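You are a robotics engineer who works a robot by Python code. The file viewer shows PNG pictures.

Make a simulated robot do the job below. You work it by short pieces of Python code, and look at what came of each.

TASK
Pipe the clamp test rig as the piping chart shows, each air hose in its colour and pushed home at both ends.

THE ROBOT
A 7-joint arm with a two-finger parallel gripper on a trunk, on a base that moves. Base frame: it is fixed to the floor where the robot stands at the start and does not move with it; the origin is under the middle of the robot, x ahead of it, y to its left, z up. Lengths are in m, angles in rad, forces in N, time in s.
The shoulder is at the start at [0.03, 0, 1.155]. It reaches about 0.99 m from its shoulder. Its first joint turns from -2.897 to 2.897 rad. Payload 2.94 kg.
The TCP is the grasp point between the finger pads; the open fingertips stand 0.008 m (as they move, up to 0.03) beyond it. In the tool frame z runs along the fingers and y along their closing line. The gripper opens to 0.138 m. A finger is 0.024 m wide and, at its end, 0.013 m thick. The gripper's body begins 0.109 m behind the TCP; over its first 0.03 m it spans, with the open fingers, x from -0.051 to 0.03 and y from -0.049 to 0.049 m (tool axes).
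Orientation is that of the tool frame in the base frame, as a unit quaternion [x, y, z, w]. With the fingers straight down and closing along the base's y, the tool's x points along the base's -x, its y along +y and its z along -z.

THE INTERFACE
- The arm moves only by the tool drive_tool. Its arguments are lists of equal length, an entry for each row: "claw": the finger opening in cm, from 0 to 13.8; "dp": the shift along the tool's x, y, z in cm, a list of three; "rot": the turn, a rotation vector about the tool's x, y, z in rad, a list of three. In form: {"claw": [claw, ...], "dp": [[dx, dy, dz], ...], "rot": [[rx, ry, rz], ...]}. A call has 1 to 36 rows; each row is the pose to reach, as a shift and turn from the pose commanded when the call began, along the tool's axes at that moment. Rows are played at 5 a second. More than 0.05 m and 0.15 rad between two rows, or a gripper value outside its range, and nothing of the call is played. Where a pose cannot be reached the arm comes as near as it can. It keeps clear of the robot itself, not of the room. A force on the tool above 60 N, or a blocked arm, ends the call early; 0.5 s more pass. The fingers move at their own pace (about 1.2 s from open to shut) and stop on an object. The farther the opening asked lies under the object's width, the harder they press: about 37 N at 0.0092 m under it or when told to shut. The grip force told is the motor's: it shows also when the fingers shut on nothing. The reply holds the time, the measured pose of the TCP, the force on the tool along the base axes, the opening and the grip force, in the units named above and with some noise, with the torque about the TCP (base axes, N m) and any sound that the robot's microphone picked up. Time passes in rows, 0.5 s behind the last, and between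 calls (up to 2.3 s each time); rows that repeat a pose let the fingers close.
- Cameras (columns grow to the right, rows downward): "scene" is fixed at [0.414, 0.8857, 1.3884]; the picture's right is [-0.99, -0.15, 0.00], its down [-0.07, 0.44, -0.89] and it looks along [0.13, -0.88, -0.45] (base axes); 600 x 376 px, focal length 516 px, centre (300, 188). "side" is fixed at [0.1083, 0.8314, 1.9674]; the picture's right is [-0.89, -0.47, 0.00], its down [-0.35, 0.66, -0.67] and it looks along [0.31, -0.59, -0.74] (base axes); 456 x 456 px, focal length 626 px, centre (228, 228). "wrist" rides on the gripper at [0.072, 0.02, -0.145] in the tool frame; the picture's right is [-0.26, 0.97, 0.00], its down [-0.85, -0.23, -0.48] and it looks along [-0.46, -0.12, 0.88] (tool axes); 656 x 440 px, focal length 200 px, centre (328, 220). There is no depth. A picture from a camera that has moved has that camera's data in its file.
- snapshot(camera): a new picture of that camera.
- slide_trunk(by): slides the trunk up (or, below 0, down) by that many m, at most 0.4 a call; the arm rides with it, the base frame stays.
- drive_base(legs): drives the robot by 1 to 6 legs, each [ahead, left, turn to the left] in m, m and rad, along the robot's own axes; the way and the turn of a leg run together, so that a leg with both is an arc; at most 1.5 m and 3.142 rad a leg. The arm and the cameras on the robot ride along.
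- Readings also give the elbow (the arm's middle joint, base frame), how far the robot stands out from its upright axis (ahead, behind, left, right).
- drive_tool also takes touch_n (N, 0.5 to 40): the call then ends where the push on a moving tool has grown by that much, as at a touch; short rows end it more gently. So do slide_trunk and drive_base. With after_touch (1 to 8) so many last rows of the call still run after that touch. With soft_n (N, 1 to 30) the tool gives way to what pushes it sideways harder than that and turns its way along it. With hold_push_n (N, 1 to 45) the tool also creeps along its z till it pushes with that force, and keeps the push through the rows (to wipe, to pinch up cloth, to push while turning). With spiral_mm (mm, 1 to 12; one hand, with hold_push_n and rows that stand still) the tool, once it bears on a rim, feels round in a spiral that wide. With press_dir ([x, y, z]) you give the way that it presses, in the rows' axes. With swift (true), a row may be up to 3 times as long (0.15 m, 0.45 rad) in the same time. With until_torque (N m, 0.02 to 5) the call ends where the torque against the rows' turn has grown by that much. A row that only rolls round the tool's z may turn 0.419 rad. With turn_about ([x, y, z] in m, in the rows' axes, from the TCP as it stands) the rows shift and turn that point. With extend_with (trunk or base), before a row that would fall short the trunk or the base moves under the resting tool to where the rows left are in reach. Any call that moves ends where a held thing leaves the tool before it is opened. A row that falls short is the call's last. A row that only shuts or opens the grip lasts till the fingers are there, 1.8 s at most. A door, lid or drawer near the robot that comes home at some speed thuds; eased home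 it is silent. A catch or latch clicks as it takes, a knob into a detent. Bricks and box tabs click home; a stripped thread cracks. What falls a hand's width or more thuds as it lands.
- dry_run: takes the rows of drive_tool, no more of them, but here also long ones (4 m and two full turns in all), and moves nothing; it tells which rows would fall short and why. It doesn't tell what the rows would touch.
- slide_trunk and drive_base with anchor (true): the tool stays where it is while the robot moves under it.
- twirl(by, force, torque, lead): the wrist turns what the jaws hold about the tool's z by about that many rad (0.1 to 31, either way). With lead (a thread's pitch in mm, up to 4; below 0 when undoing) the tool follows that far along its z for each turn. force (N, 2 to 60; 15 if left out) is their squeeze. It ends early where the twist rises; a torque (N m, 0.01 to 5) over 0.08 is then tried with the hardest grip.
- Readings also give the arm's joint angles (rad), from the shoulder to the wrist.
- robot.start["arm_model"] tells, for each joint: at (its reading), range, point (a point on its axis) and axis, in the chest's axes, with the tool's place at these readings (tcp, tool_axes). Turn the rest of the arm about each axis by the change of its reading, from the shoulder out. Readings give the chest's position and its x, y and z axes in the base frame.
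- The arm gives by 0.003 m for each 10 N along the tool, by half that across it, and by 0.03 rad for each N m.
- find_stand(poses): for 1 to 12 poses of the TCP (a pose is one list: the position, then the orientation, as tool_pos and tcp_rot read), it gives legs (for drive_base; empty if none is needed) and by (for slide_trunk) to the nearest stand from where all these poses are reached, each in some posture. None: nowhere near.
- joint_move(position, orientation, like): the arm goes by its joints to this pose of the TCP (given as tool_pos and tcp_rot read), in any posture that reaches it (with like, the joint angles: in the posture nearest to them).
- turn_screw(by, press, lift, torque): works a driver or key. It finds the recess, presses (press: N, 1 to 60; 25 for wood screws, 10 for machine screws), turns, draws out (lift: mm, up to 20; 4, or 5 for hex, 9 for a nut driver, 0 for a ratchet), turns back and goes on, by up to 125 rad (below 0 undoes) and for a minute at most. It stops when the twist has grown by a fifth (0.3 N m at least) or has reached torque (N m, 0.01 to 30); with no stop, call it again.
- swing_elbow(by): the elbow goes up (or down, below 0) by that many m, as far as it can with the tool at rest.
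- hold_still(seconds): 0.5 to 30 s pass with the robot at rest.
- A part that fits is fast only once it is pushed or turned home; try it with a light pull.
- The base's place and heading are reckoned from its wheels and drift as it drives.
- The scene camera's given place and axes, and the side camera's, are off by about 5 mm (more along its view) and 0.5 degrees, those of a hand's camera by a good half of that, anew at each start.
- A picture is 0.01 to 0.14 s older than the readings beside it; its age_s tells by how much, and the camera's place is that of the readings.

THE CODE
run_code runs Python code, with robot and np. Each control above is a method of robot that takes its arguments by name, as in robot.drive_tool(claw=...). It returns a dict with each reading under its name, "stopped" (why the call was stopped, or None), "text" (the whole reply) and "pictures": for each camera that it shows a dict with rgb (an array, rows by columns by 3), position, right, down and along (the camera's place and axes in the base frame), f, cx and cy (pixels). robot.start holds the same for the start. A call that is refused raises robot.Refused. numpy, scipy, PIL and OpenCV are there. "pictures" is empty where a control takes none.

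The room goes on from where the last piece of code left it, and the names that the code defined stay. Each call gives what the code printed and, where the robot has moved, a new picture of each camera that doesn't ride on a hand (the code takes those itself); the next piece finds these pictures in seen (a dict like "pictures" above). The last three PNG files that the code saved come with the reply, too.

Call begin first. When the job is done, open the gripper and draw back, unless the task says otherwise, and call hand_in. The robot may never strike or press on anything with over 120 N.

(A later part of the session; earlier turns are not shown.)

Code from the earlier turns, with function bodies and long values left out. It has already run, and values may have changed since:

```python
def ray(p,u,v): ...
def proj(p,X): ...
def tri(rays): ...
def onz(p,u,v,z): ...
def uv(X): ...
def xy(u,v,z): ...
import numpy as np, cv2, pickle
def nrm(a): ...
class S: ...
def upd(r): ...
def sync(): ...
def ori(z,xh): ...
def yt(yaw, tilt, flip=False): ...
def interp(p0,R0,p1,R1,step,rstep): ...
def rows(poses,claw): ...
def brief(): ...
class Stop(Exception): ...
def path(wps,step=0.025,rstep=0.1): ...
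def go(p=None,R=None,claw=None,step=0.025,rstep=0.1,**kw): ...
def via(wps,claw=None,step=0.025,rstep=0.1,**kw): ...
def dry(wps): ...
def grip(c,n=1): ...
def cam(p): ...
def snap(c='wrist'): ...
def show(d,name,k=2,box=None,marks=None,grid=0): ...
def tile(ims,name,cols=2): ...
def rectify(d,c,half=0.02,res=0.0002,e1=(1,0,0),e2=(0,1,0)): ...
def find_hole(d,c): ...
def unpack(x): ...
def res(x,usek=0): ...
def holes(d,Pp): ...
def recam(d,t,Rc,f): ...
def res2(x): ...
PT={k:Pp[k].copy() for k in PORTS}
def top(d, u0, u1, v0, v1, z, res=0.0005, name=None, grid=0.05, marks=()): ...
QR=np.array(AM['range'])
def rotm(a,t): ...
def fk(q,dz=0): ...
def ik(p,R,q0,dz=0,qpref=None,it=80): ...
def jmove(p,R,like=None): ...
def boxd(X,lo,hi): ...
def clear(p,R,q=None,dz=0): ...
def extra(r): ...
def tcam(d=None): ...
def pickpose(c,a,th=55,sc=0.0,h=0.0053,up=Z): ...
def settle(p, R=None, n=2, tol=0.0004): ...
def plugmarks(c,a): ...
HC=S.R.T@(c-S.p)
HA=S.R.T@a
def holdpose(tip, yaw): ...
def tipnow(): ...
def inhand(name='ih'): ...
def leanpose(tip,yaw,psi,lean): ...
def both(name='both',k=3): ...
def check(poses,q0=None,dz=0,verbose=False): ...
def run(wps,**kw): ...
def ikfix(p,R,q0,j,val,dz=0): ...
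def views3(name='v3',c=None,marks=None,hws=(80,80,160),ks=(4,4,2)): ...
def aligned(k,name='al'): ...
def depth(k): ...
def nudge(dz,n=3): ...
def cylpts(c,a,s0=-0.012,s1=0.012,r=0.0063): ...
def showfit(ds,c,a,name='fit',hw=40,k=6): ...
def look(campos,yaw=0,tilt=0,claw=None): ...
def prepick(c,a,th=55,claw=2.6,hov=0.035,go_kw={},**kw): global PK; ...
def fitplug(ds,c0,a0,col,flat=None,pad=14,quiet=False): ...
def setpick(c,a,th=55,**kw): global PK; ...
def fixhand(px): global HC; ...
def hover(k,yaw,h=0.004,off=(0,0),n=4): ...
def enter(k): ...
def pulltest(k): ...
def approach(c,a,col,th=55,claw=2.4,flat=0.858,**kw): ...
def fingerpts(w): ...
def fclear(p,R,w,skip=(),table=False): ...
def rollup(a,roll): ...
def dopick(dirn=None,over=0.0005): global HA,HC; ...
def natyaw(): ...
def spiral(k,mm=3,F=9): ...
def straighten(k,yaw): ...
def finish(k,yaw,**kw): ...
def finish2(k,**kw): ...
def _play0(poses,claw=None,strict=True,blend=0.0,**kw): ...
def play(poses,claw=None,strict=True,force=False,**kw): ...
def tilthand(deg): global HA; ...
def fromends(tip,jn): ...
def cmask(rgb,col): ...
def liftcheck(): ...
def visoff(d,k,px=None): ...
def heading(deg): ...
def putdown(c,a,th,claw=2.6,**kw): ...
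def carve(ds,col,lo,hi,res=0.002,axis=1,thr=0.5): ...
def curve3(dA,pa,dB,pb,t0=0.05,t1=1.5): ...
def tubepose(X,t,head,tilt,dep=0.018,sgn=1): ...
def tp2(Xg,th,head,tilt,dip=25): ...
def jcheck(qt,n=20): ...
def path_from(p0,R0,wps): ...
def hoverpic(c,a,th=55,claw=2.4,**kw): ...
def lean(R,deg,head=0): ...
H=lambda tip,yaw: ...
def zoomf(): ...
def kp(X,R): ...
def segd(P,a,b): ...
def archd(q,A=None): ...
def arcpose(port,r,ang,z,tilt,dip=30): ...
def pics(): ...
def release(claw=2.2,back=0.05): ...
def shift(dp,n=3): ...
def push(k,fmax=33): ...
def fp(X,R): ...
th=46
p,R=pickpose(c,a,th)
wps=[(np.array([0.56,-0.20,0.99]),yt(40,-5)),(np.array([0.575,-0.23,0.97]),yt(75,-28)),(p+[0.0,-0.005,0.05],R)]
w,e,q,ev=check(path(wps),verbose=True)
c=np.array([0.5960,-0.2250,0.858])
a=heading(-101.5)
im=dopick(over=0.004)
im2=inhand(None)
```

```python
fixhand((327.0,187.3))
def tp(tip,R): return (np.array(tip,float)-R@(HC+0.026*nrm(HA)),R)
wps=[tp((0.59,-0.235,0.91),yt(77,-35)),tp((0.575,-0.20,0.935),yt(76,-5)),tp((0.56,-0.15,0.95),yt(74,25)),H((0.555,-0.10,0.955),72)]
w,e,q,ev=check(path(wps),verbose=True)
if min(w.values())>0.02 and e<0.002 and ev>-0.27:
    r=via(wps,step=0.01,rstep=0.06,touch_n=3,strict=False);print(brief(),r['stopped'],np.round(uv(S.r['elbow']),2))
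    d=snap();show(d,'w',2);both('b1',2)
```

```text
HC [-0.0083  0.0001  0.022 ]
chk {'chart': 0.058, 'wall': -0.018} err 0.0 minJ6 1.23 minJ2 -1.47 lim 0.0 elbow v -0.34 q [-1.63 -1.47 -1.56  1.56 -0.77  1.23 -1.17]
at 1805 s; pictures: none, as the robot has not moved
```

```python
print(np.round(uv(S.r['elbow']),3),QR)
for wp in wps+[H(PT['3B']+[0,-0.05,0.035],70),H(PT['3B'],70)]:
    for pref in (np.array([-2.9,-0.7,-2.9,1.5,0,1.2,-1]),np.array([0,0.6,0,1.6,0,1.2,-1])):
        q0=S.q if pref[0]<0 else np.array([0.6,1.2,0.87,1.27,-1.57,1.63,-0.75])
        q,e=ik(wp[0],wp[1],q0,0,pref);ps=fk(q)[2]
        print(np.round(q,2),round(e,4),'elbow',np.round(ps[3],2),'wrist',np.round(ps[5],2),archd(q))
print(np.round(fk(np.array([S.q[0]+np.pi,-S.q[1],S.q[2]+np.pi,*S.q[3:]]))[0],3),S.p)
```

```text
[ 0.347 -0.143  1.235] [[-2.8623  2.8623]
 [-1.4661  2.0595]
 [-2.5656  2.5656]
 [ 0.0349  2.5656]
 [-2.8623  2.8623]
 [-2.0071  2.0071]
 [-3.002   3.002 ]]
[-2.55 -0.97 -2.57  1.31 -1.11  1.36 -0.89] 0.0 elbow [ 0.32 -0.11  1.32] wrist [ 0.63 -0.05  1.16] [0.164 0.163 0.217]
[ 0.09  0.91 -0.27  1.31 -0.45  1.07 -1.21] 0.0 elbow [0.33 0.02 1.33] wrist [ 0.63 -0.05  1.16] [0.152 0.163 0.217]
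[-2.33 -0.78 -2.57  1.39 -0.54  1.12 -1.29] 0.0 elbow [ 0.26 -0.15  1.38] wrist [ 0.58 -0.16  1.25] [0.283 0.243 0.243]
[ 0.43  0.71 -0.04  1.39 -0.07  1.04 -1.59] 0.0 elbow [ 0.28 -0.07  1.39] wrist [ 0.58 -0.16  1.25] [0.278 0.243 0.243]
[-2.11 -0.75 -2.57  1.46  0.06  1.08 -1.74] 0.0 elbow [ 0.22 -0.19  1.38] wrist [ 0.53 -0.27  1.24] [0.368 0.268 0.231]
[ 0.77  0.69  0.15  1.46  0.37  1.12 -1.95] 0.0 elbow [ 0.24 -0.14  1.4 ] wrist [ 0.53 -0.27  1.24] [0.362 0.268 0.231]
[-2.01 -0.8  -2.57  1.56  0.4   1.08 -2.  ] 0.0 elbow [ 0.2  -0.22  1.37] wrist [ 0.49 -0.3   1.19] [0.386 0.259 0.19 ]
[ 0.92  0.74  0.25  1.56  0.63  1.16 -2.16] 0.0 elbow [ 0.23 -0.17  1.38] wrist [ 0.49 -0.3   1.19] [0.381 0.259 0.19 ]
[-2.05 -0.74 -2.29  1.89  0.39  0.66 -1.78] 0.0 elbow [ 0.21 -0.19  1.39] wrist [ 0.48 -0.13  1.18] [0.22  0.095 0.059]
[ 0.69  0.58  0.31  1.89  0.86  0.83 -2.14] 0.0 elbow [ 0.23 -0.1   1.42] wrist [ 0.48 -0.13  1.18] [0.22  0.095 0.059]
[-2.07 -0.88 -2.18  1.94  0.17  0.47 -1.59] 0.0 elbow [ 0.23 -0.21  1.35] wrist [ 0.48 -0.08  1.14] [0.164 0.069 0.068]
[ 0.99  0.81  0.84  1.94  0.4   0.5  -1.78] 0.0 elbow [ 0.23 -0.18  1.37] wrist [ 0.48 -0.08  1.14] [0.164 0.069 0.068]
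[ 0.6   -0.214  0.892] [ 0.5984 -0.2131  0.8916]
at 1805 s; pictures: none, as the robot has not moved
```

```python
def swing(by=0.15):
    r=upd(robot.swing_elbow(by=by));print('swing',np.round(uv(S.r['elbow']),2),np.round(S.q,2),r['stopped'],np.round((S.p-S.cp)*1000,1))
def stage(wps,step=0.01,rstep=0.06,touch_n=3,evmin=-0.28,mn=0.02):
    w,e,q,ev=check(path(wps),verbose=True)
    if min(w.values())<mn or e>0.002 or ev<evmin: raise Stop('check')
    r=via(wps,step=step,rstep=rstep,touch_n=touch_n,strict=False);print(brief(),r['stopped'],np.round(uv(S.r['elbow']),2))
    if r['stopped']: raise Stop(r['stopped'])
stage([tp((0.59,-0.225,0.91),yt(77,-35))])
swing()
stage([tp((0.575,-0.17,0.935),yt(76,-5))])
swing()
d=snap();show(d,'w',2);both('b1',2)
```

```text
chk {'chart': 0.048} err 0.0 minJ6 1.61 minJ2 -1.21 lim 0.26 elbow v -0.16 q [-2.37 -1.15 -2.13  1.31 -1.44  1.61 -0.8 ]
p=[ 0.5969 -0.1949  0.9382] w=0.0129 g=36.8 F=[-1.2 -0.9  0. ] q=[-2.36 -1.15 -2.13  1.32 -1.44  1.61 -0.8 ] None [ 0.32 -0.17  1.27]
swing [ 0.32 -0.11  1.31] [-2.56 -0.97 -2.54  1.31 -1.12  1.38 -0.87] None [ 2.2 -0.4  1.5]
chk {} err 0.0 minJ6 1.21 minJ2 -0.94 lim 0.07 elbow v -0.18 q [-2.21 -0.86 -2.27  1.43 -0.77  1.21 -1.1 ]
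p=[ 0.5798 -0.1571  0.9734] w=0.0129 g=37.0 F=[0.1 0.4 0.4] q=[-2.12 -0.97 -2.07  1.42 -0.94  1.31 -1.01] None [ 0.25 -0.21  1.33]
swing [ 0.26 -0.14  1.38] [-2.33 -0.78 -2.5   1.42 -0.58  1.13 -1.21] None [ 1.2 -0.1 -1.2]
at 1813 s; pictures: scene, side, w.png, b1.png
```

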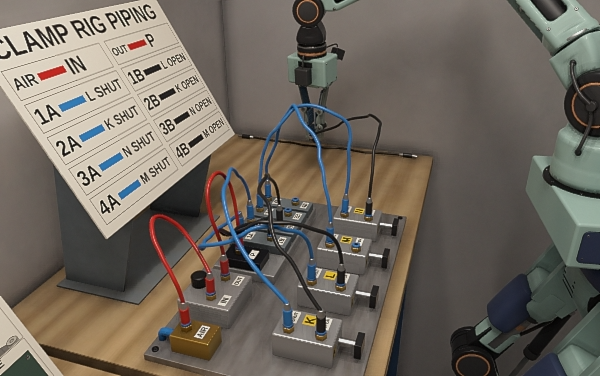

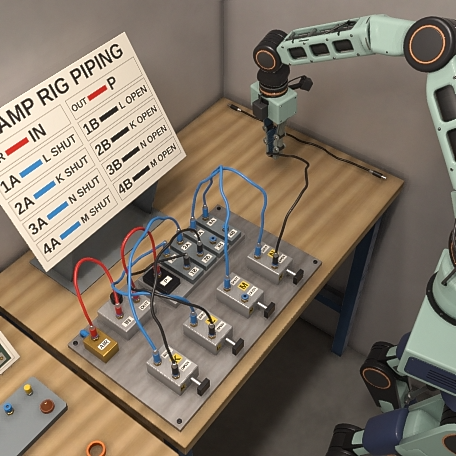

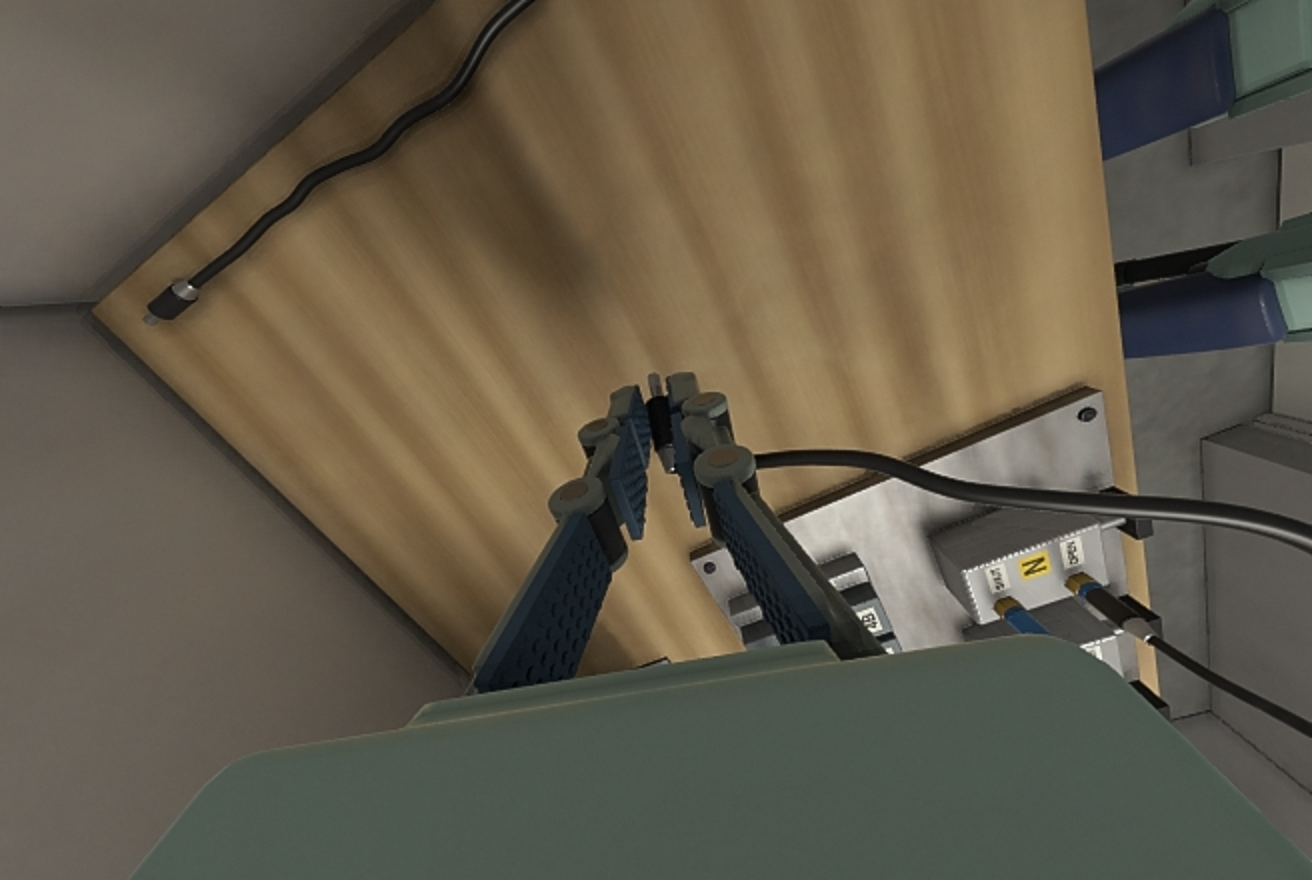

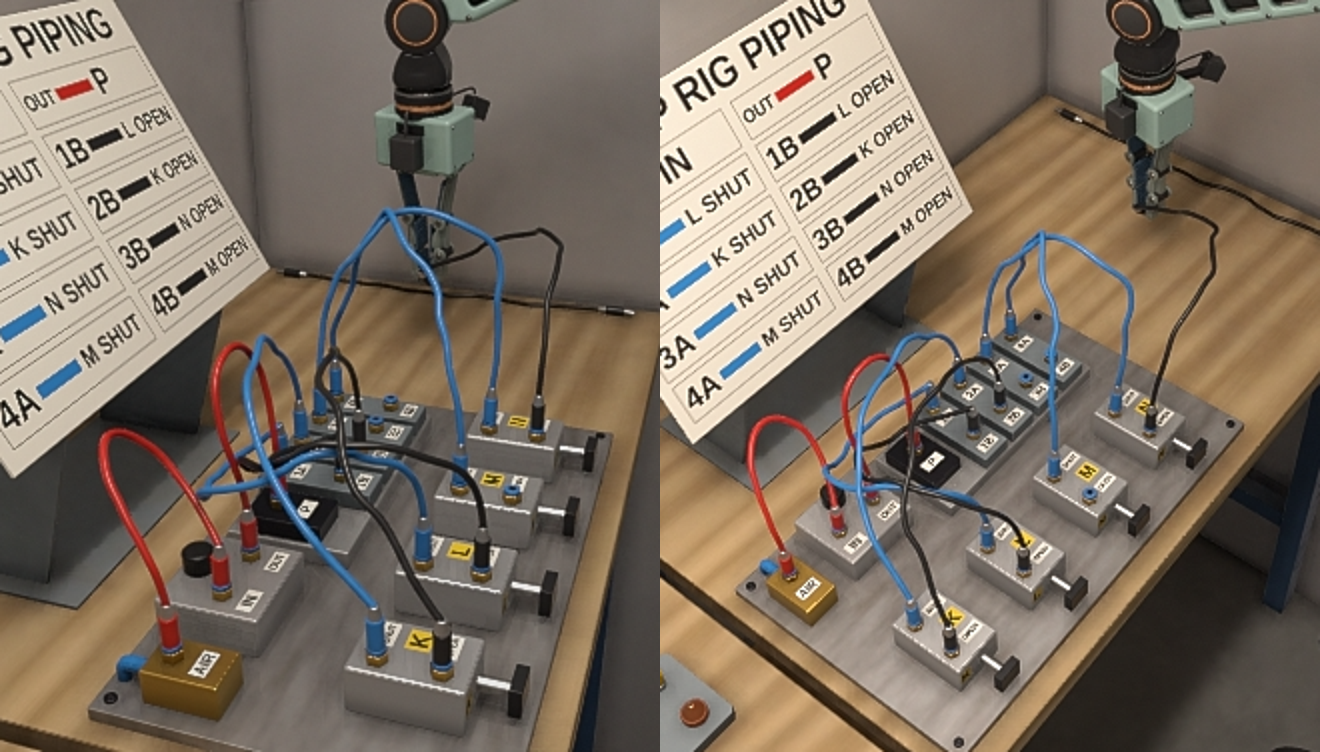

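```python
stage([tp((0.565,-0.10,0.95),yt(74,20))])
swing()
stage([H((0.56,-0.03,0.955),72)])
swing()
d=snap();show(d,'w',2);both('b1',2)
```

```text
chk {} err 0.0 minJ6 1.02 minJ2 -0.79 lim 0.11 elbow v -0.2 q [-2.04 -0.79 -2.27  1.55 -0.27  1.02 -1.4 ]
p=[ 0.5652 -0.1044  0.9917] w=0.0129 g=37.0 F=[ 0.2  0.  -0.4] q=[-1.96 -0.88 -2.1   1.54 -0.44  1.06 -1.28] None [ 0.2  -0.22  1.36]
swing [ 0.22 -0.17  1.39] [-2.16 -0.72 -2.47  1.54 -0.09  1.   -1.53] None [ 1.3 -0.3 -0.3]
chk {} err 0.0 minJ6 0.9 minJ2 -0.85 lim 0.14 elbow v -0.23 q [-1.91 -0.85 -2.26  1.68  0.19  0.9  -1.76]
p=[ 0.5531 -0.0504  0.9907] w=0.0129 g=36.6 F=[-0.5  0.6 -0.2] q=[-1.84 -0.92 -2.14  1.69  0.05  0.88 -1.66] None [ 0.18 -0.26  1.34]
swing [ 0.2  -0.21  1.38] [-2.   -0.78 -2.43  1.69  0.37  0.92 -1.9 ] None [-0.5 -0.3 -0.4]
at 1821 s; pictures: scene, side, w.png, b1.png
```

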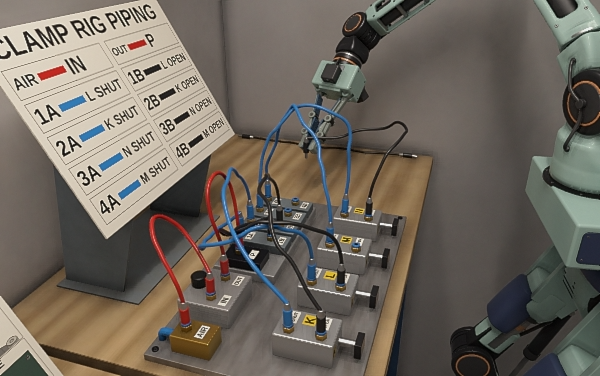

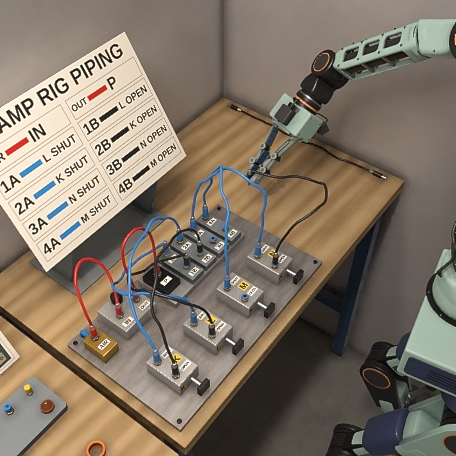

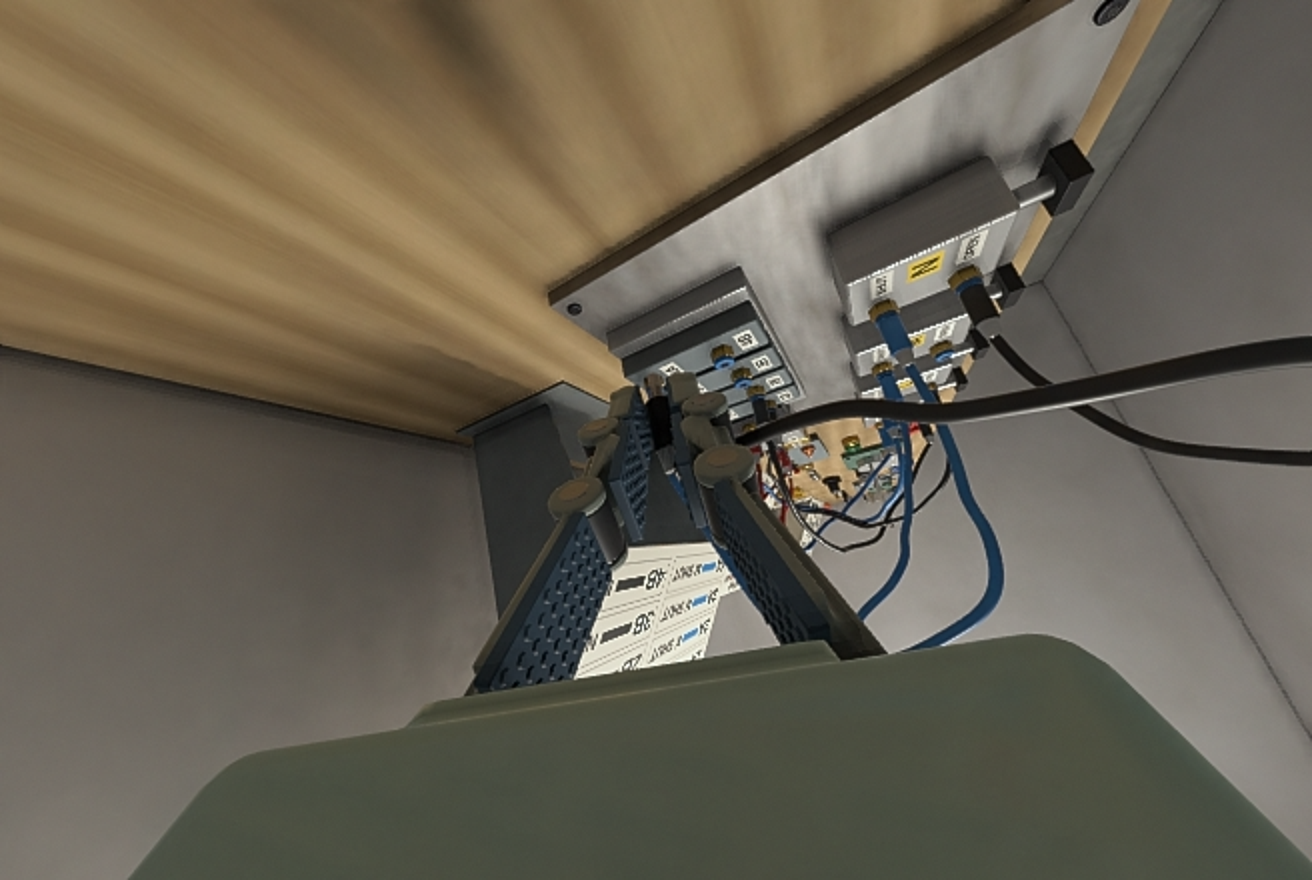

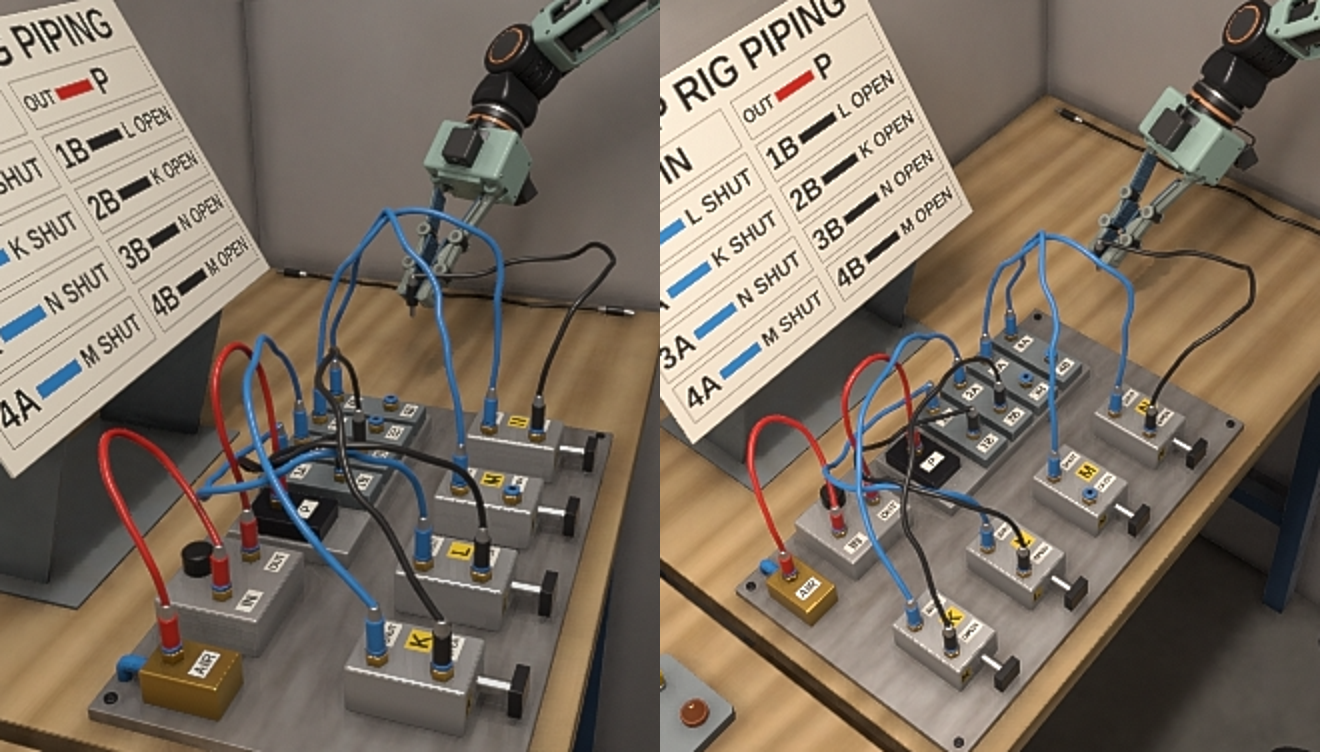

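```python
yaw=72
print(fclear(*H(PT['3B']-[0,0,0.015],yaw),0.022,skip=('3B',)))
stage([H((0.552,0.04,0.945),yaw)],step=0.008,touch_n=2.5)
swing()
stage([H(PT['3B']+[0,-0.02,0.028],yaw),H(PT['3B']+[0,0,0.014],yaw)],step=0.006,touch_n=2.5,mn=0.005)
d=aligned('3B');show(d,'w',2);both('b1',2)
```

```text
(0.009, 8, 0.9055)
chk {} err 0.0 minJ6 0.77 minJ2 -0.76 lim 0.15 elbow v -0.2 q [-2.07 -0.74 -2.39  1.83  0.42  0.77 -1.87]
p=[0.5463 0.0202 0.981 ] w=0.0129 g=37.0 F=[ 0.5 -0.3 -0.2] q=[-1.96 -0.82 -2.23  1.83  0.24  0.73 -1.73] None [ 0.2  -0.22  1.37]
swing [ 0.21 -0.17  1.4 ] [-2.15 -0.7  -2.51  1.83  0.55  0.8  -1.98] None [0.8 0.8 0.2]
chk {'rig': 0.056} err 0.0 minJ6 0.62 minJ2 -0.71 lim 0.07 elbow v -0.16 q [-2.26 -0.71 -2.46  1.91  0.61  0.62 -1.94]
p=[0.5485 0.099  0.9611] w=0.0129 g=37.0 F=[ 0.3 -0.1 -0.5] q=[-2.13 -0.8  -2.28  1.91  0.36  0.56 -1.75] None [ 0.23 -0.18  1.37]
at 1829 s; pictures: scene, side, al.png, w.png, b1.png
```

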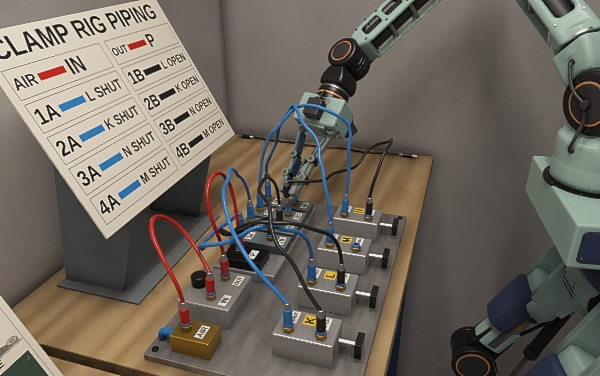

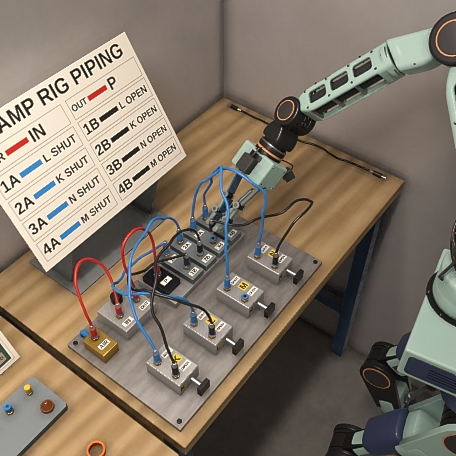

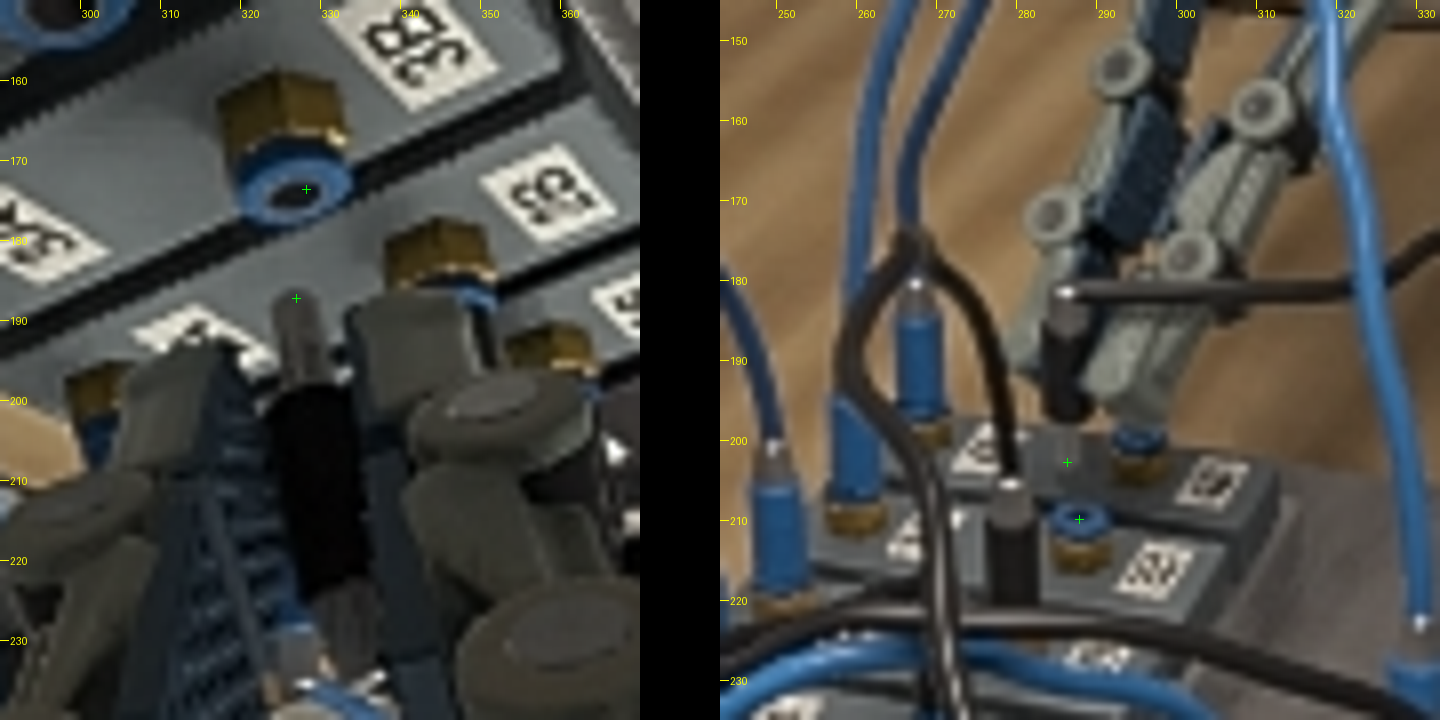

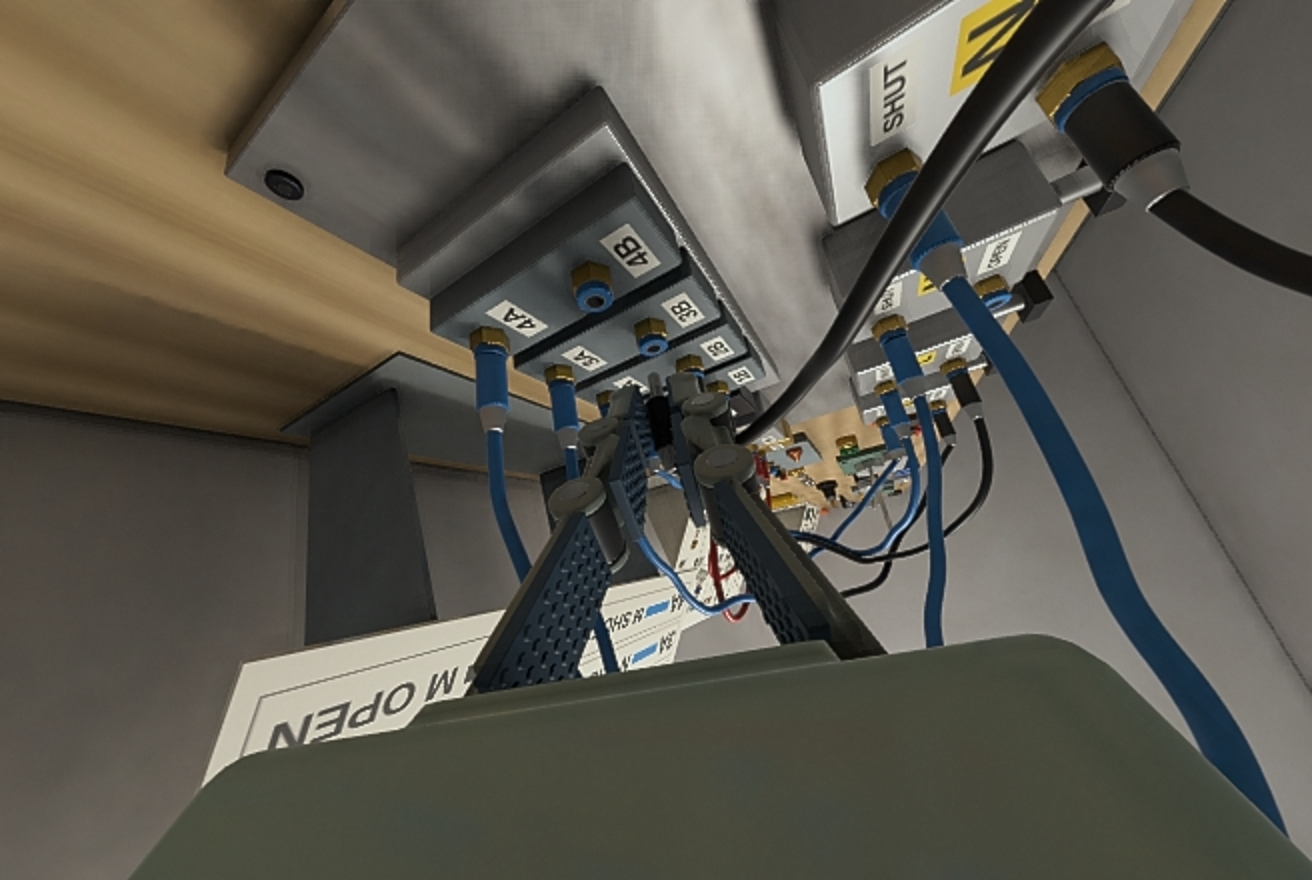

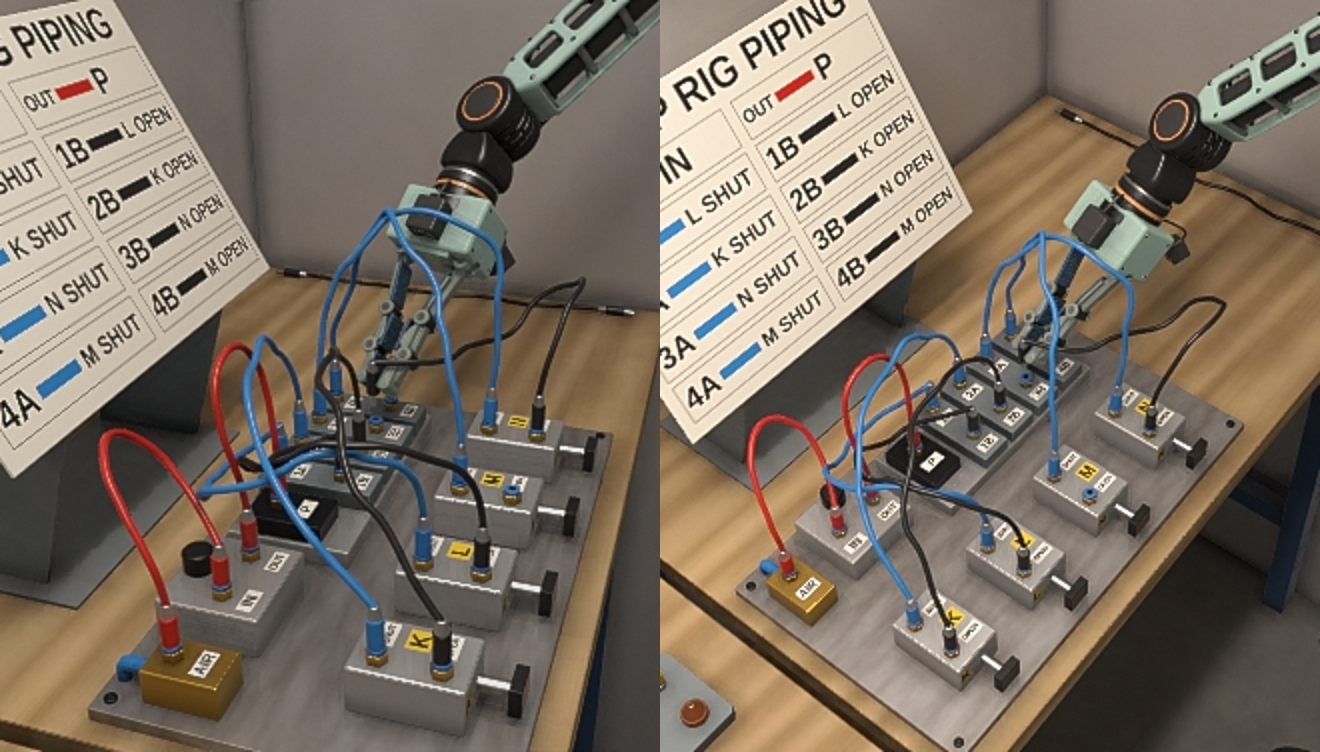

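```python
e0=visoff(d,'3B',(326.6,174.2))
hover('3B',yaw,h=0.005,off=e0);d=aligned('3B');e=visoff(d,'3B')
```

```text
vis offset mm [ 1.6 -0.5]
hover tip-port [1.4 0.6 3. ] mm axis [0.3 0.1] F=[ 0.5 -0.4 -1. ]
hole contrast 53.0
vis offset mm [-0.8 -0.8]
at 1832 s; pictures: scene, side, al.png
```

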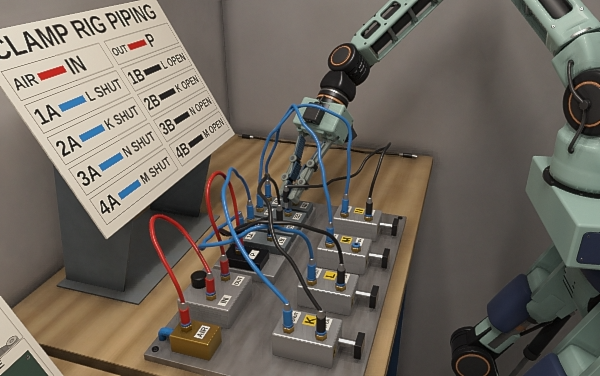

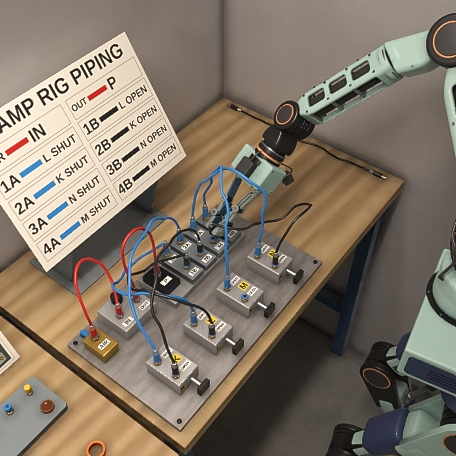

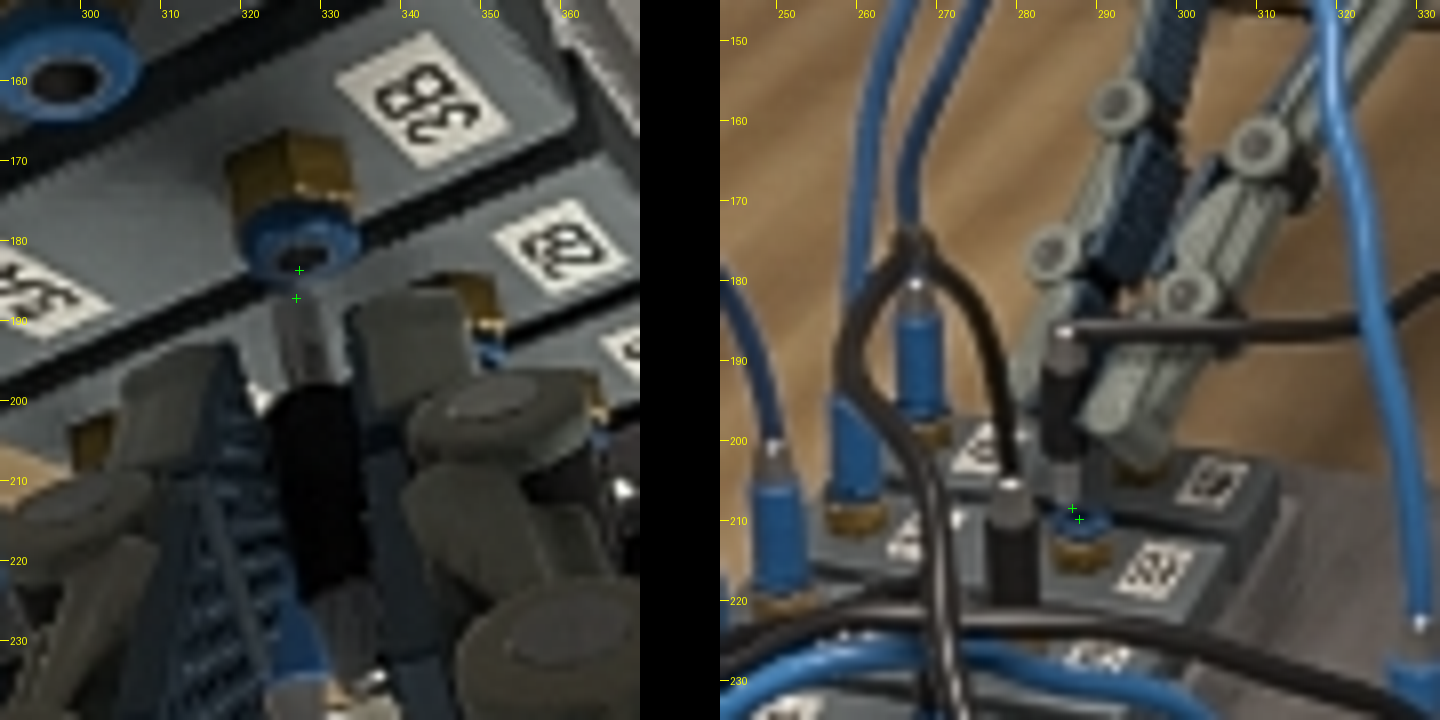

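```python
hover('3B',yaw,off=(0.0,0.0)); finish('3B',yaw,claw=2.0,back=0.03); print(brief())
d=snap();show(d,'w',2);both('b1',2)
```

```text
hover tip-port [-0.4  0.1  2.6] mm axis [0.2 0.1] F=[ 0.4 -0.  -0.4]
enter tip-port [-0.2 -1.2 -2. ] mm axis [0.2 0.1] F=[-1.  -0.5 -0.4]
ON RIM
spiral tip-port [ -0.   -0.6 -10.7] mm axis [-0.2  2.2] F=[-2.6 -0.7  1.5] the tool went since the first touch: [0.0006, -0.0004, -0.0061] | stopped in row 3: it sank and bears again, or is held from two sides; the commanded pose is now the measured one stopped in row 3: it sank and bears again, or is held from two sides; the commanded pose is now the measured one
straight tip-port [-0.   0.3 -9.7] mm axis [-0.2 -0. ] F=[-2.5  0.9  3.1]
   tip-port [  0.1   0.5 -12.9] mm axis [0.5 0.5] F=[-1.  -0.4 12.5] [-1.6  0.3 13.2] heard: snap
bottom tip-port [  0.8   0.6 -14.1] mm axis [0.6 0.7] F=[-2.9 -0.1 18.2] SNAP
pull [-1.49, -3.16, -4.65] moved -0.0 
reseat tip-port [  0.8   0.5 -14.2] mm axis [0.4 0.6] F=[-2.4 -3.4 16.4] 
3B done
p=[0.5397 0.079  0.9525] w=0.0198 g=0.1 F=[-0.2  0.6 -0.8] q=[-2.07 -0.83 -2.25  1.93  0.3   0.56 -1.74]
at 1861 s; pictures: scene, side, w.png, b1.png
```

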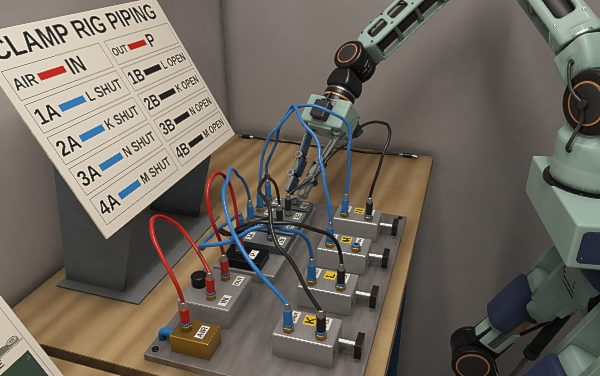

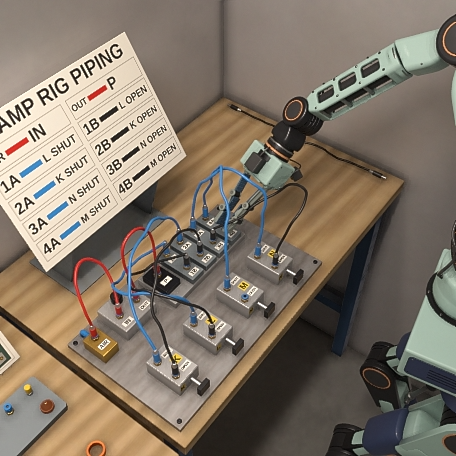

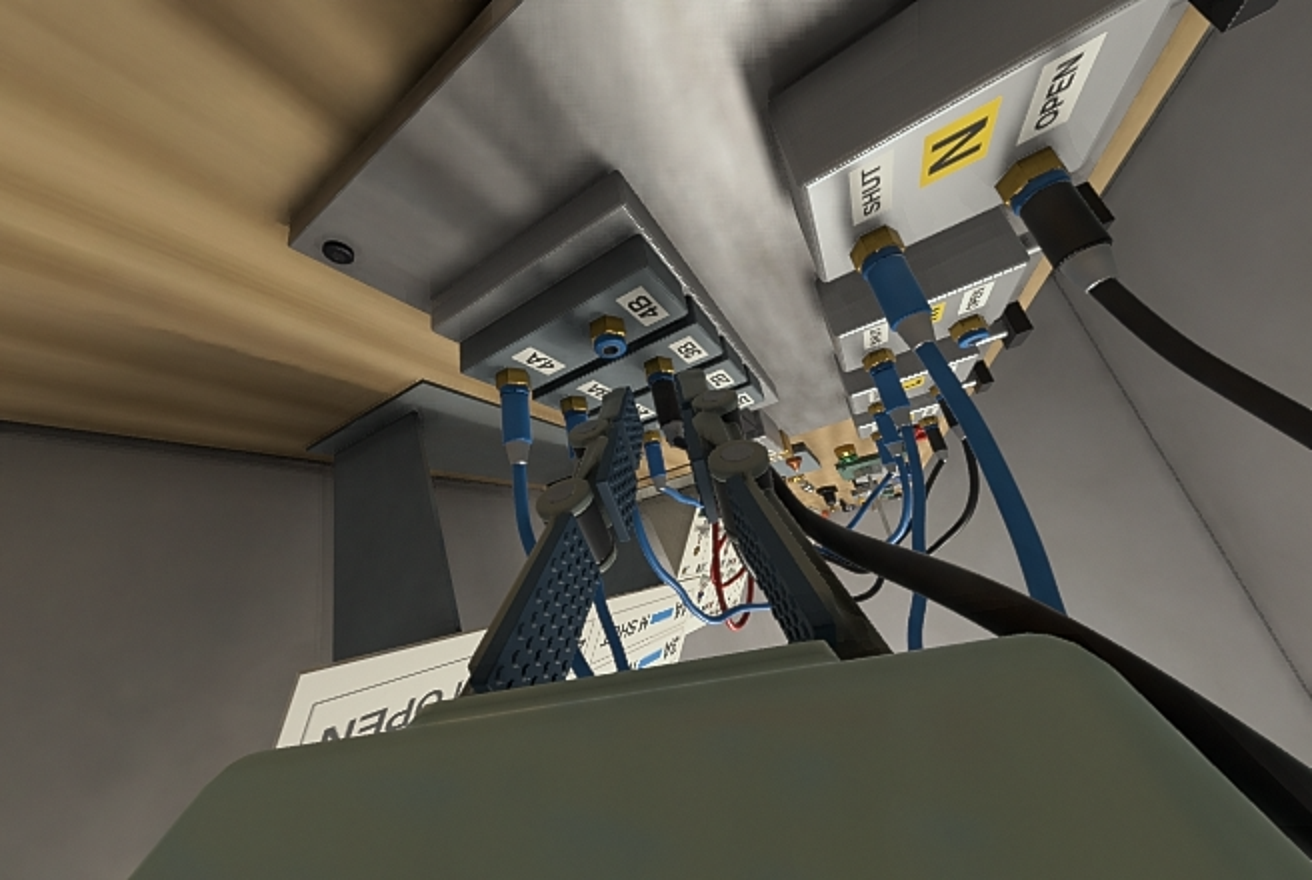

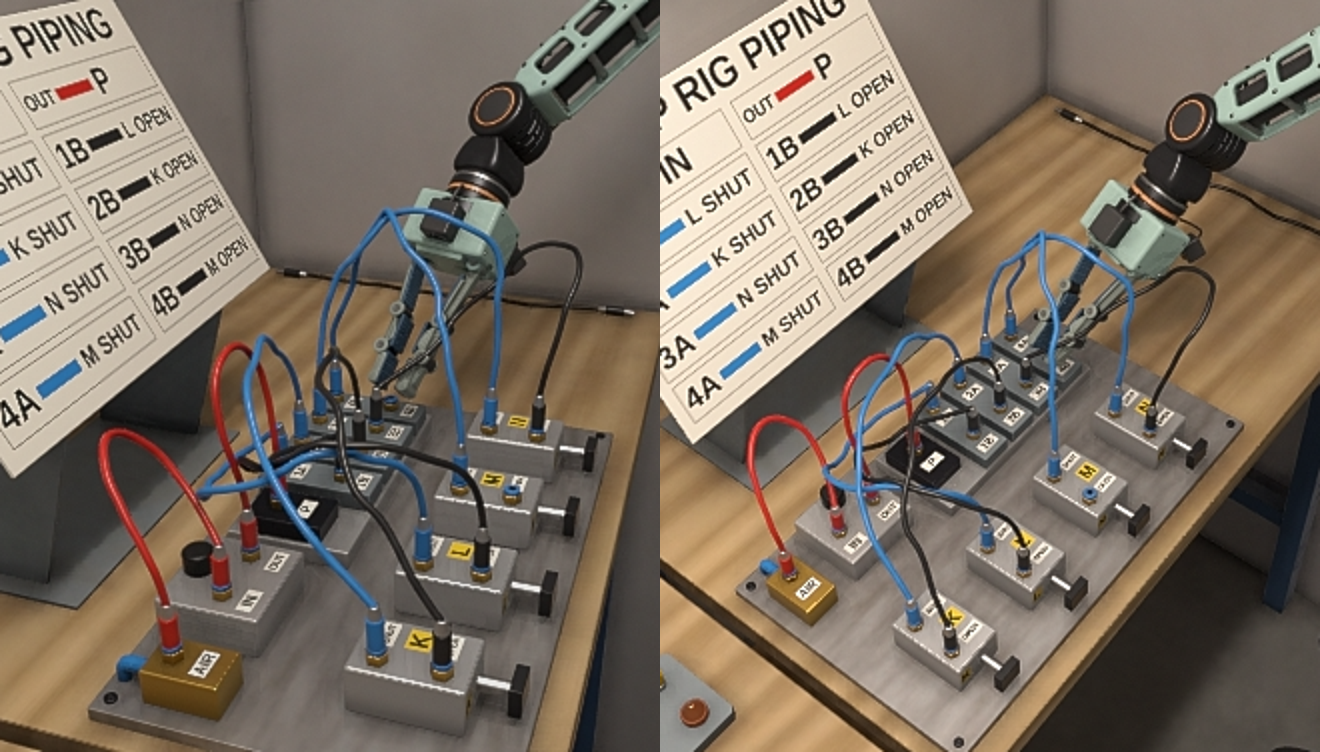

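```python
sync();swing()
stage([(S.cp+[0.005,-0.06,0.01],S.cR)],step=0.008,touch_n=2.5)
swing()
stage([(np.array([0.565,-0.05,0.98]),yt(72,30))],step=0.008,touch_n=2.5)
swing()
d=snap();show(d,'w',2);both('b1',2)
```

```text
swing [ 0.23 -0.15  1.39] [-2.24 -0.72 -2.49  1.92  0.63  0.63 -2.01] None [-1.7  1.6 -0.8]
chk {'rig': 0.051} err 0.0 minJ6 0.68 minJ2 -0.72 lim 0.02 elbow v -0.17 q [-2.17 -0.72 -2.54  1.84  0.57  0.77 -2.02]
p=[0.5439 0.0214 0.9622] w=0.0198 g=0.0 F=[-0.   0.1 -0.2] q=[-2.04 -0.8  -2.35  1.84  0.36  0.71 -1.85] None [ 0.21 -0.2   1.38]
swing [ 0.22 -0.17  1.39] [-2.15 -0.73 -2.51  1.84  0.55  0.76 -2.  ] None [-0.3  2.2  0.2]
chk {} err 0.0 minJ6 0.81 minJ2 -0.7 lim 0.0 elbow v -0.16 q [-2.21 -0.69 -2.57  1.65  0.22  0.89 -1.7 ]
p=[ 0.5634 -0.0479  0.9801] w=0.0198 g=0.1 F=[-0.3 -0.6  0.2] q=[-2.12 -0.73 -2.43  1.66  0.09  0.88 -1.6 ] None [ 0.22 -0.18  1.39]
swing [ 0.22 -0.16  1.4 ] [-2.18 -0.7  -2.52  1.66  0.18  0.88 -1.66] None [-1.7  2.5  0.2]
at 1870 s; pictures: scene, side, w.png, b1.png
```

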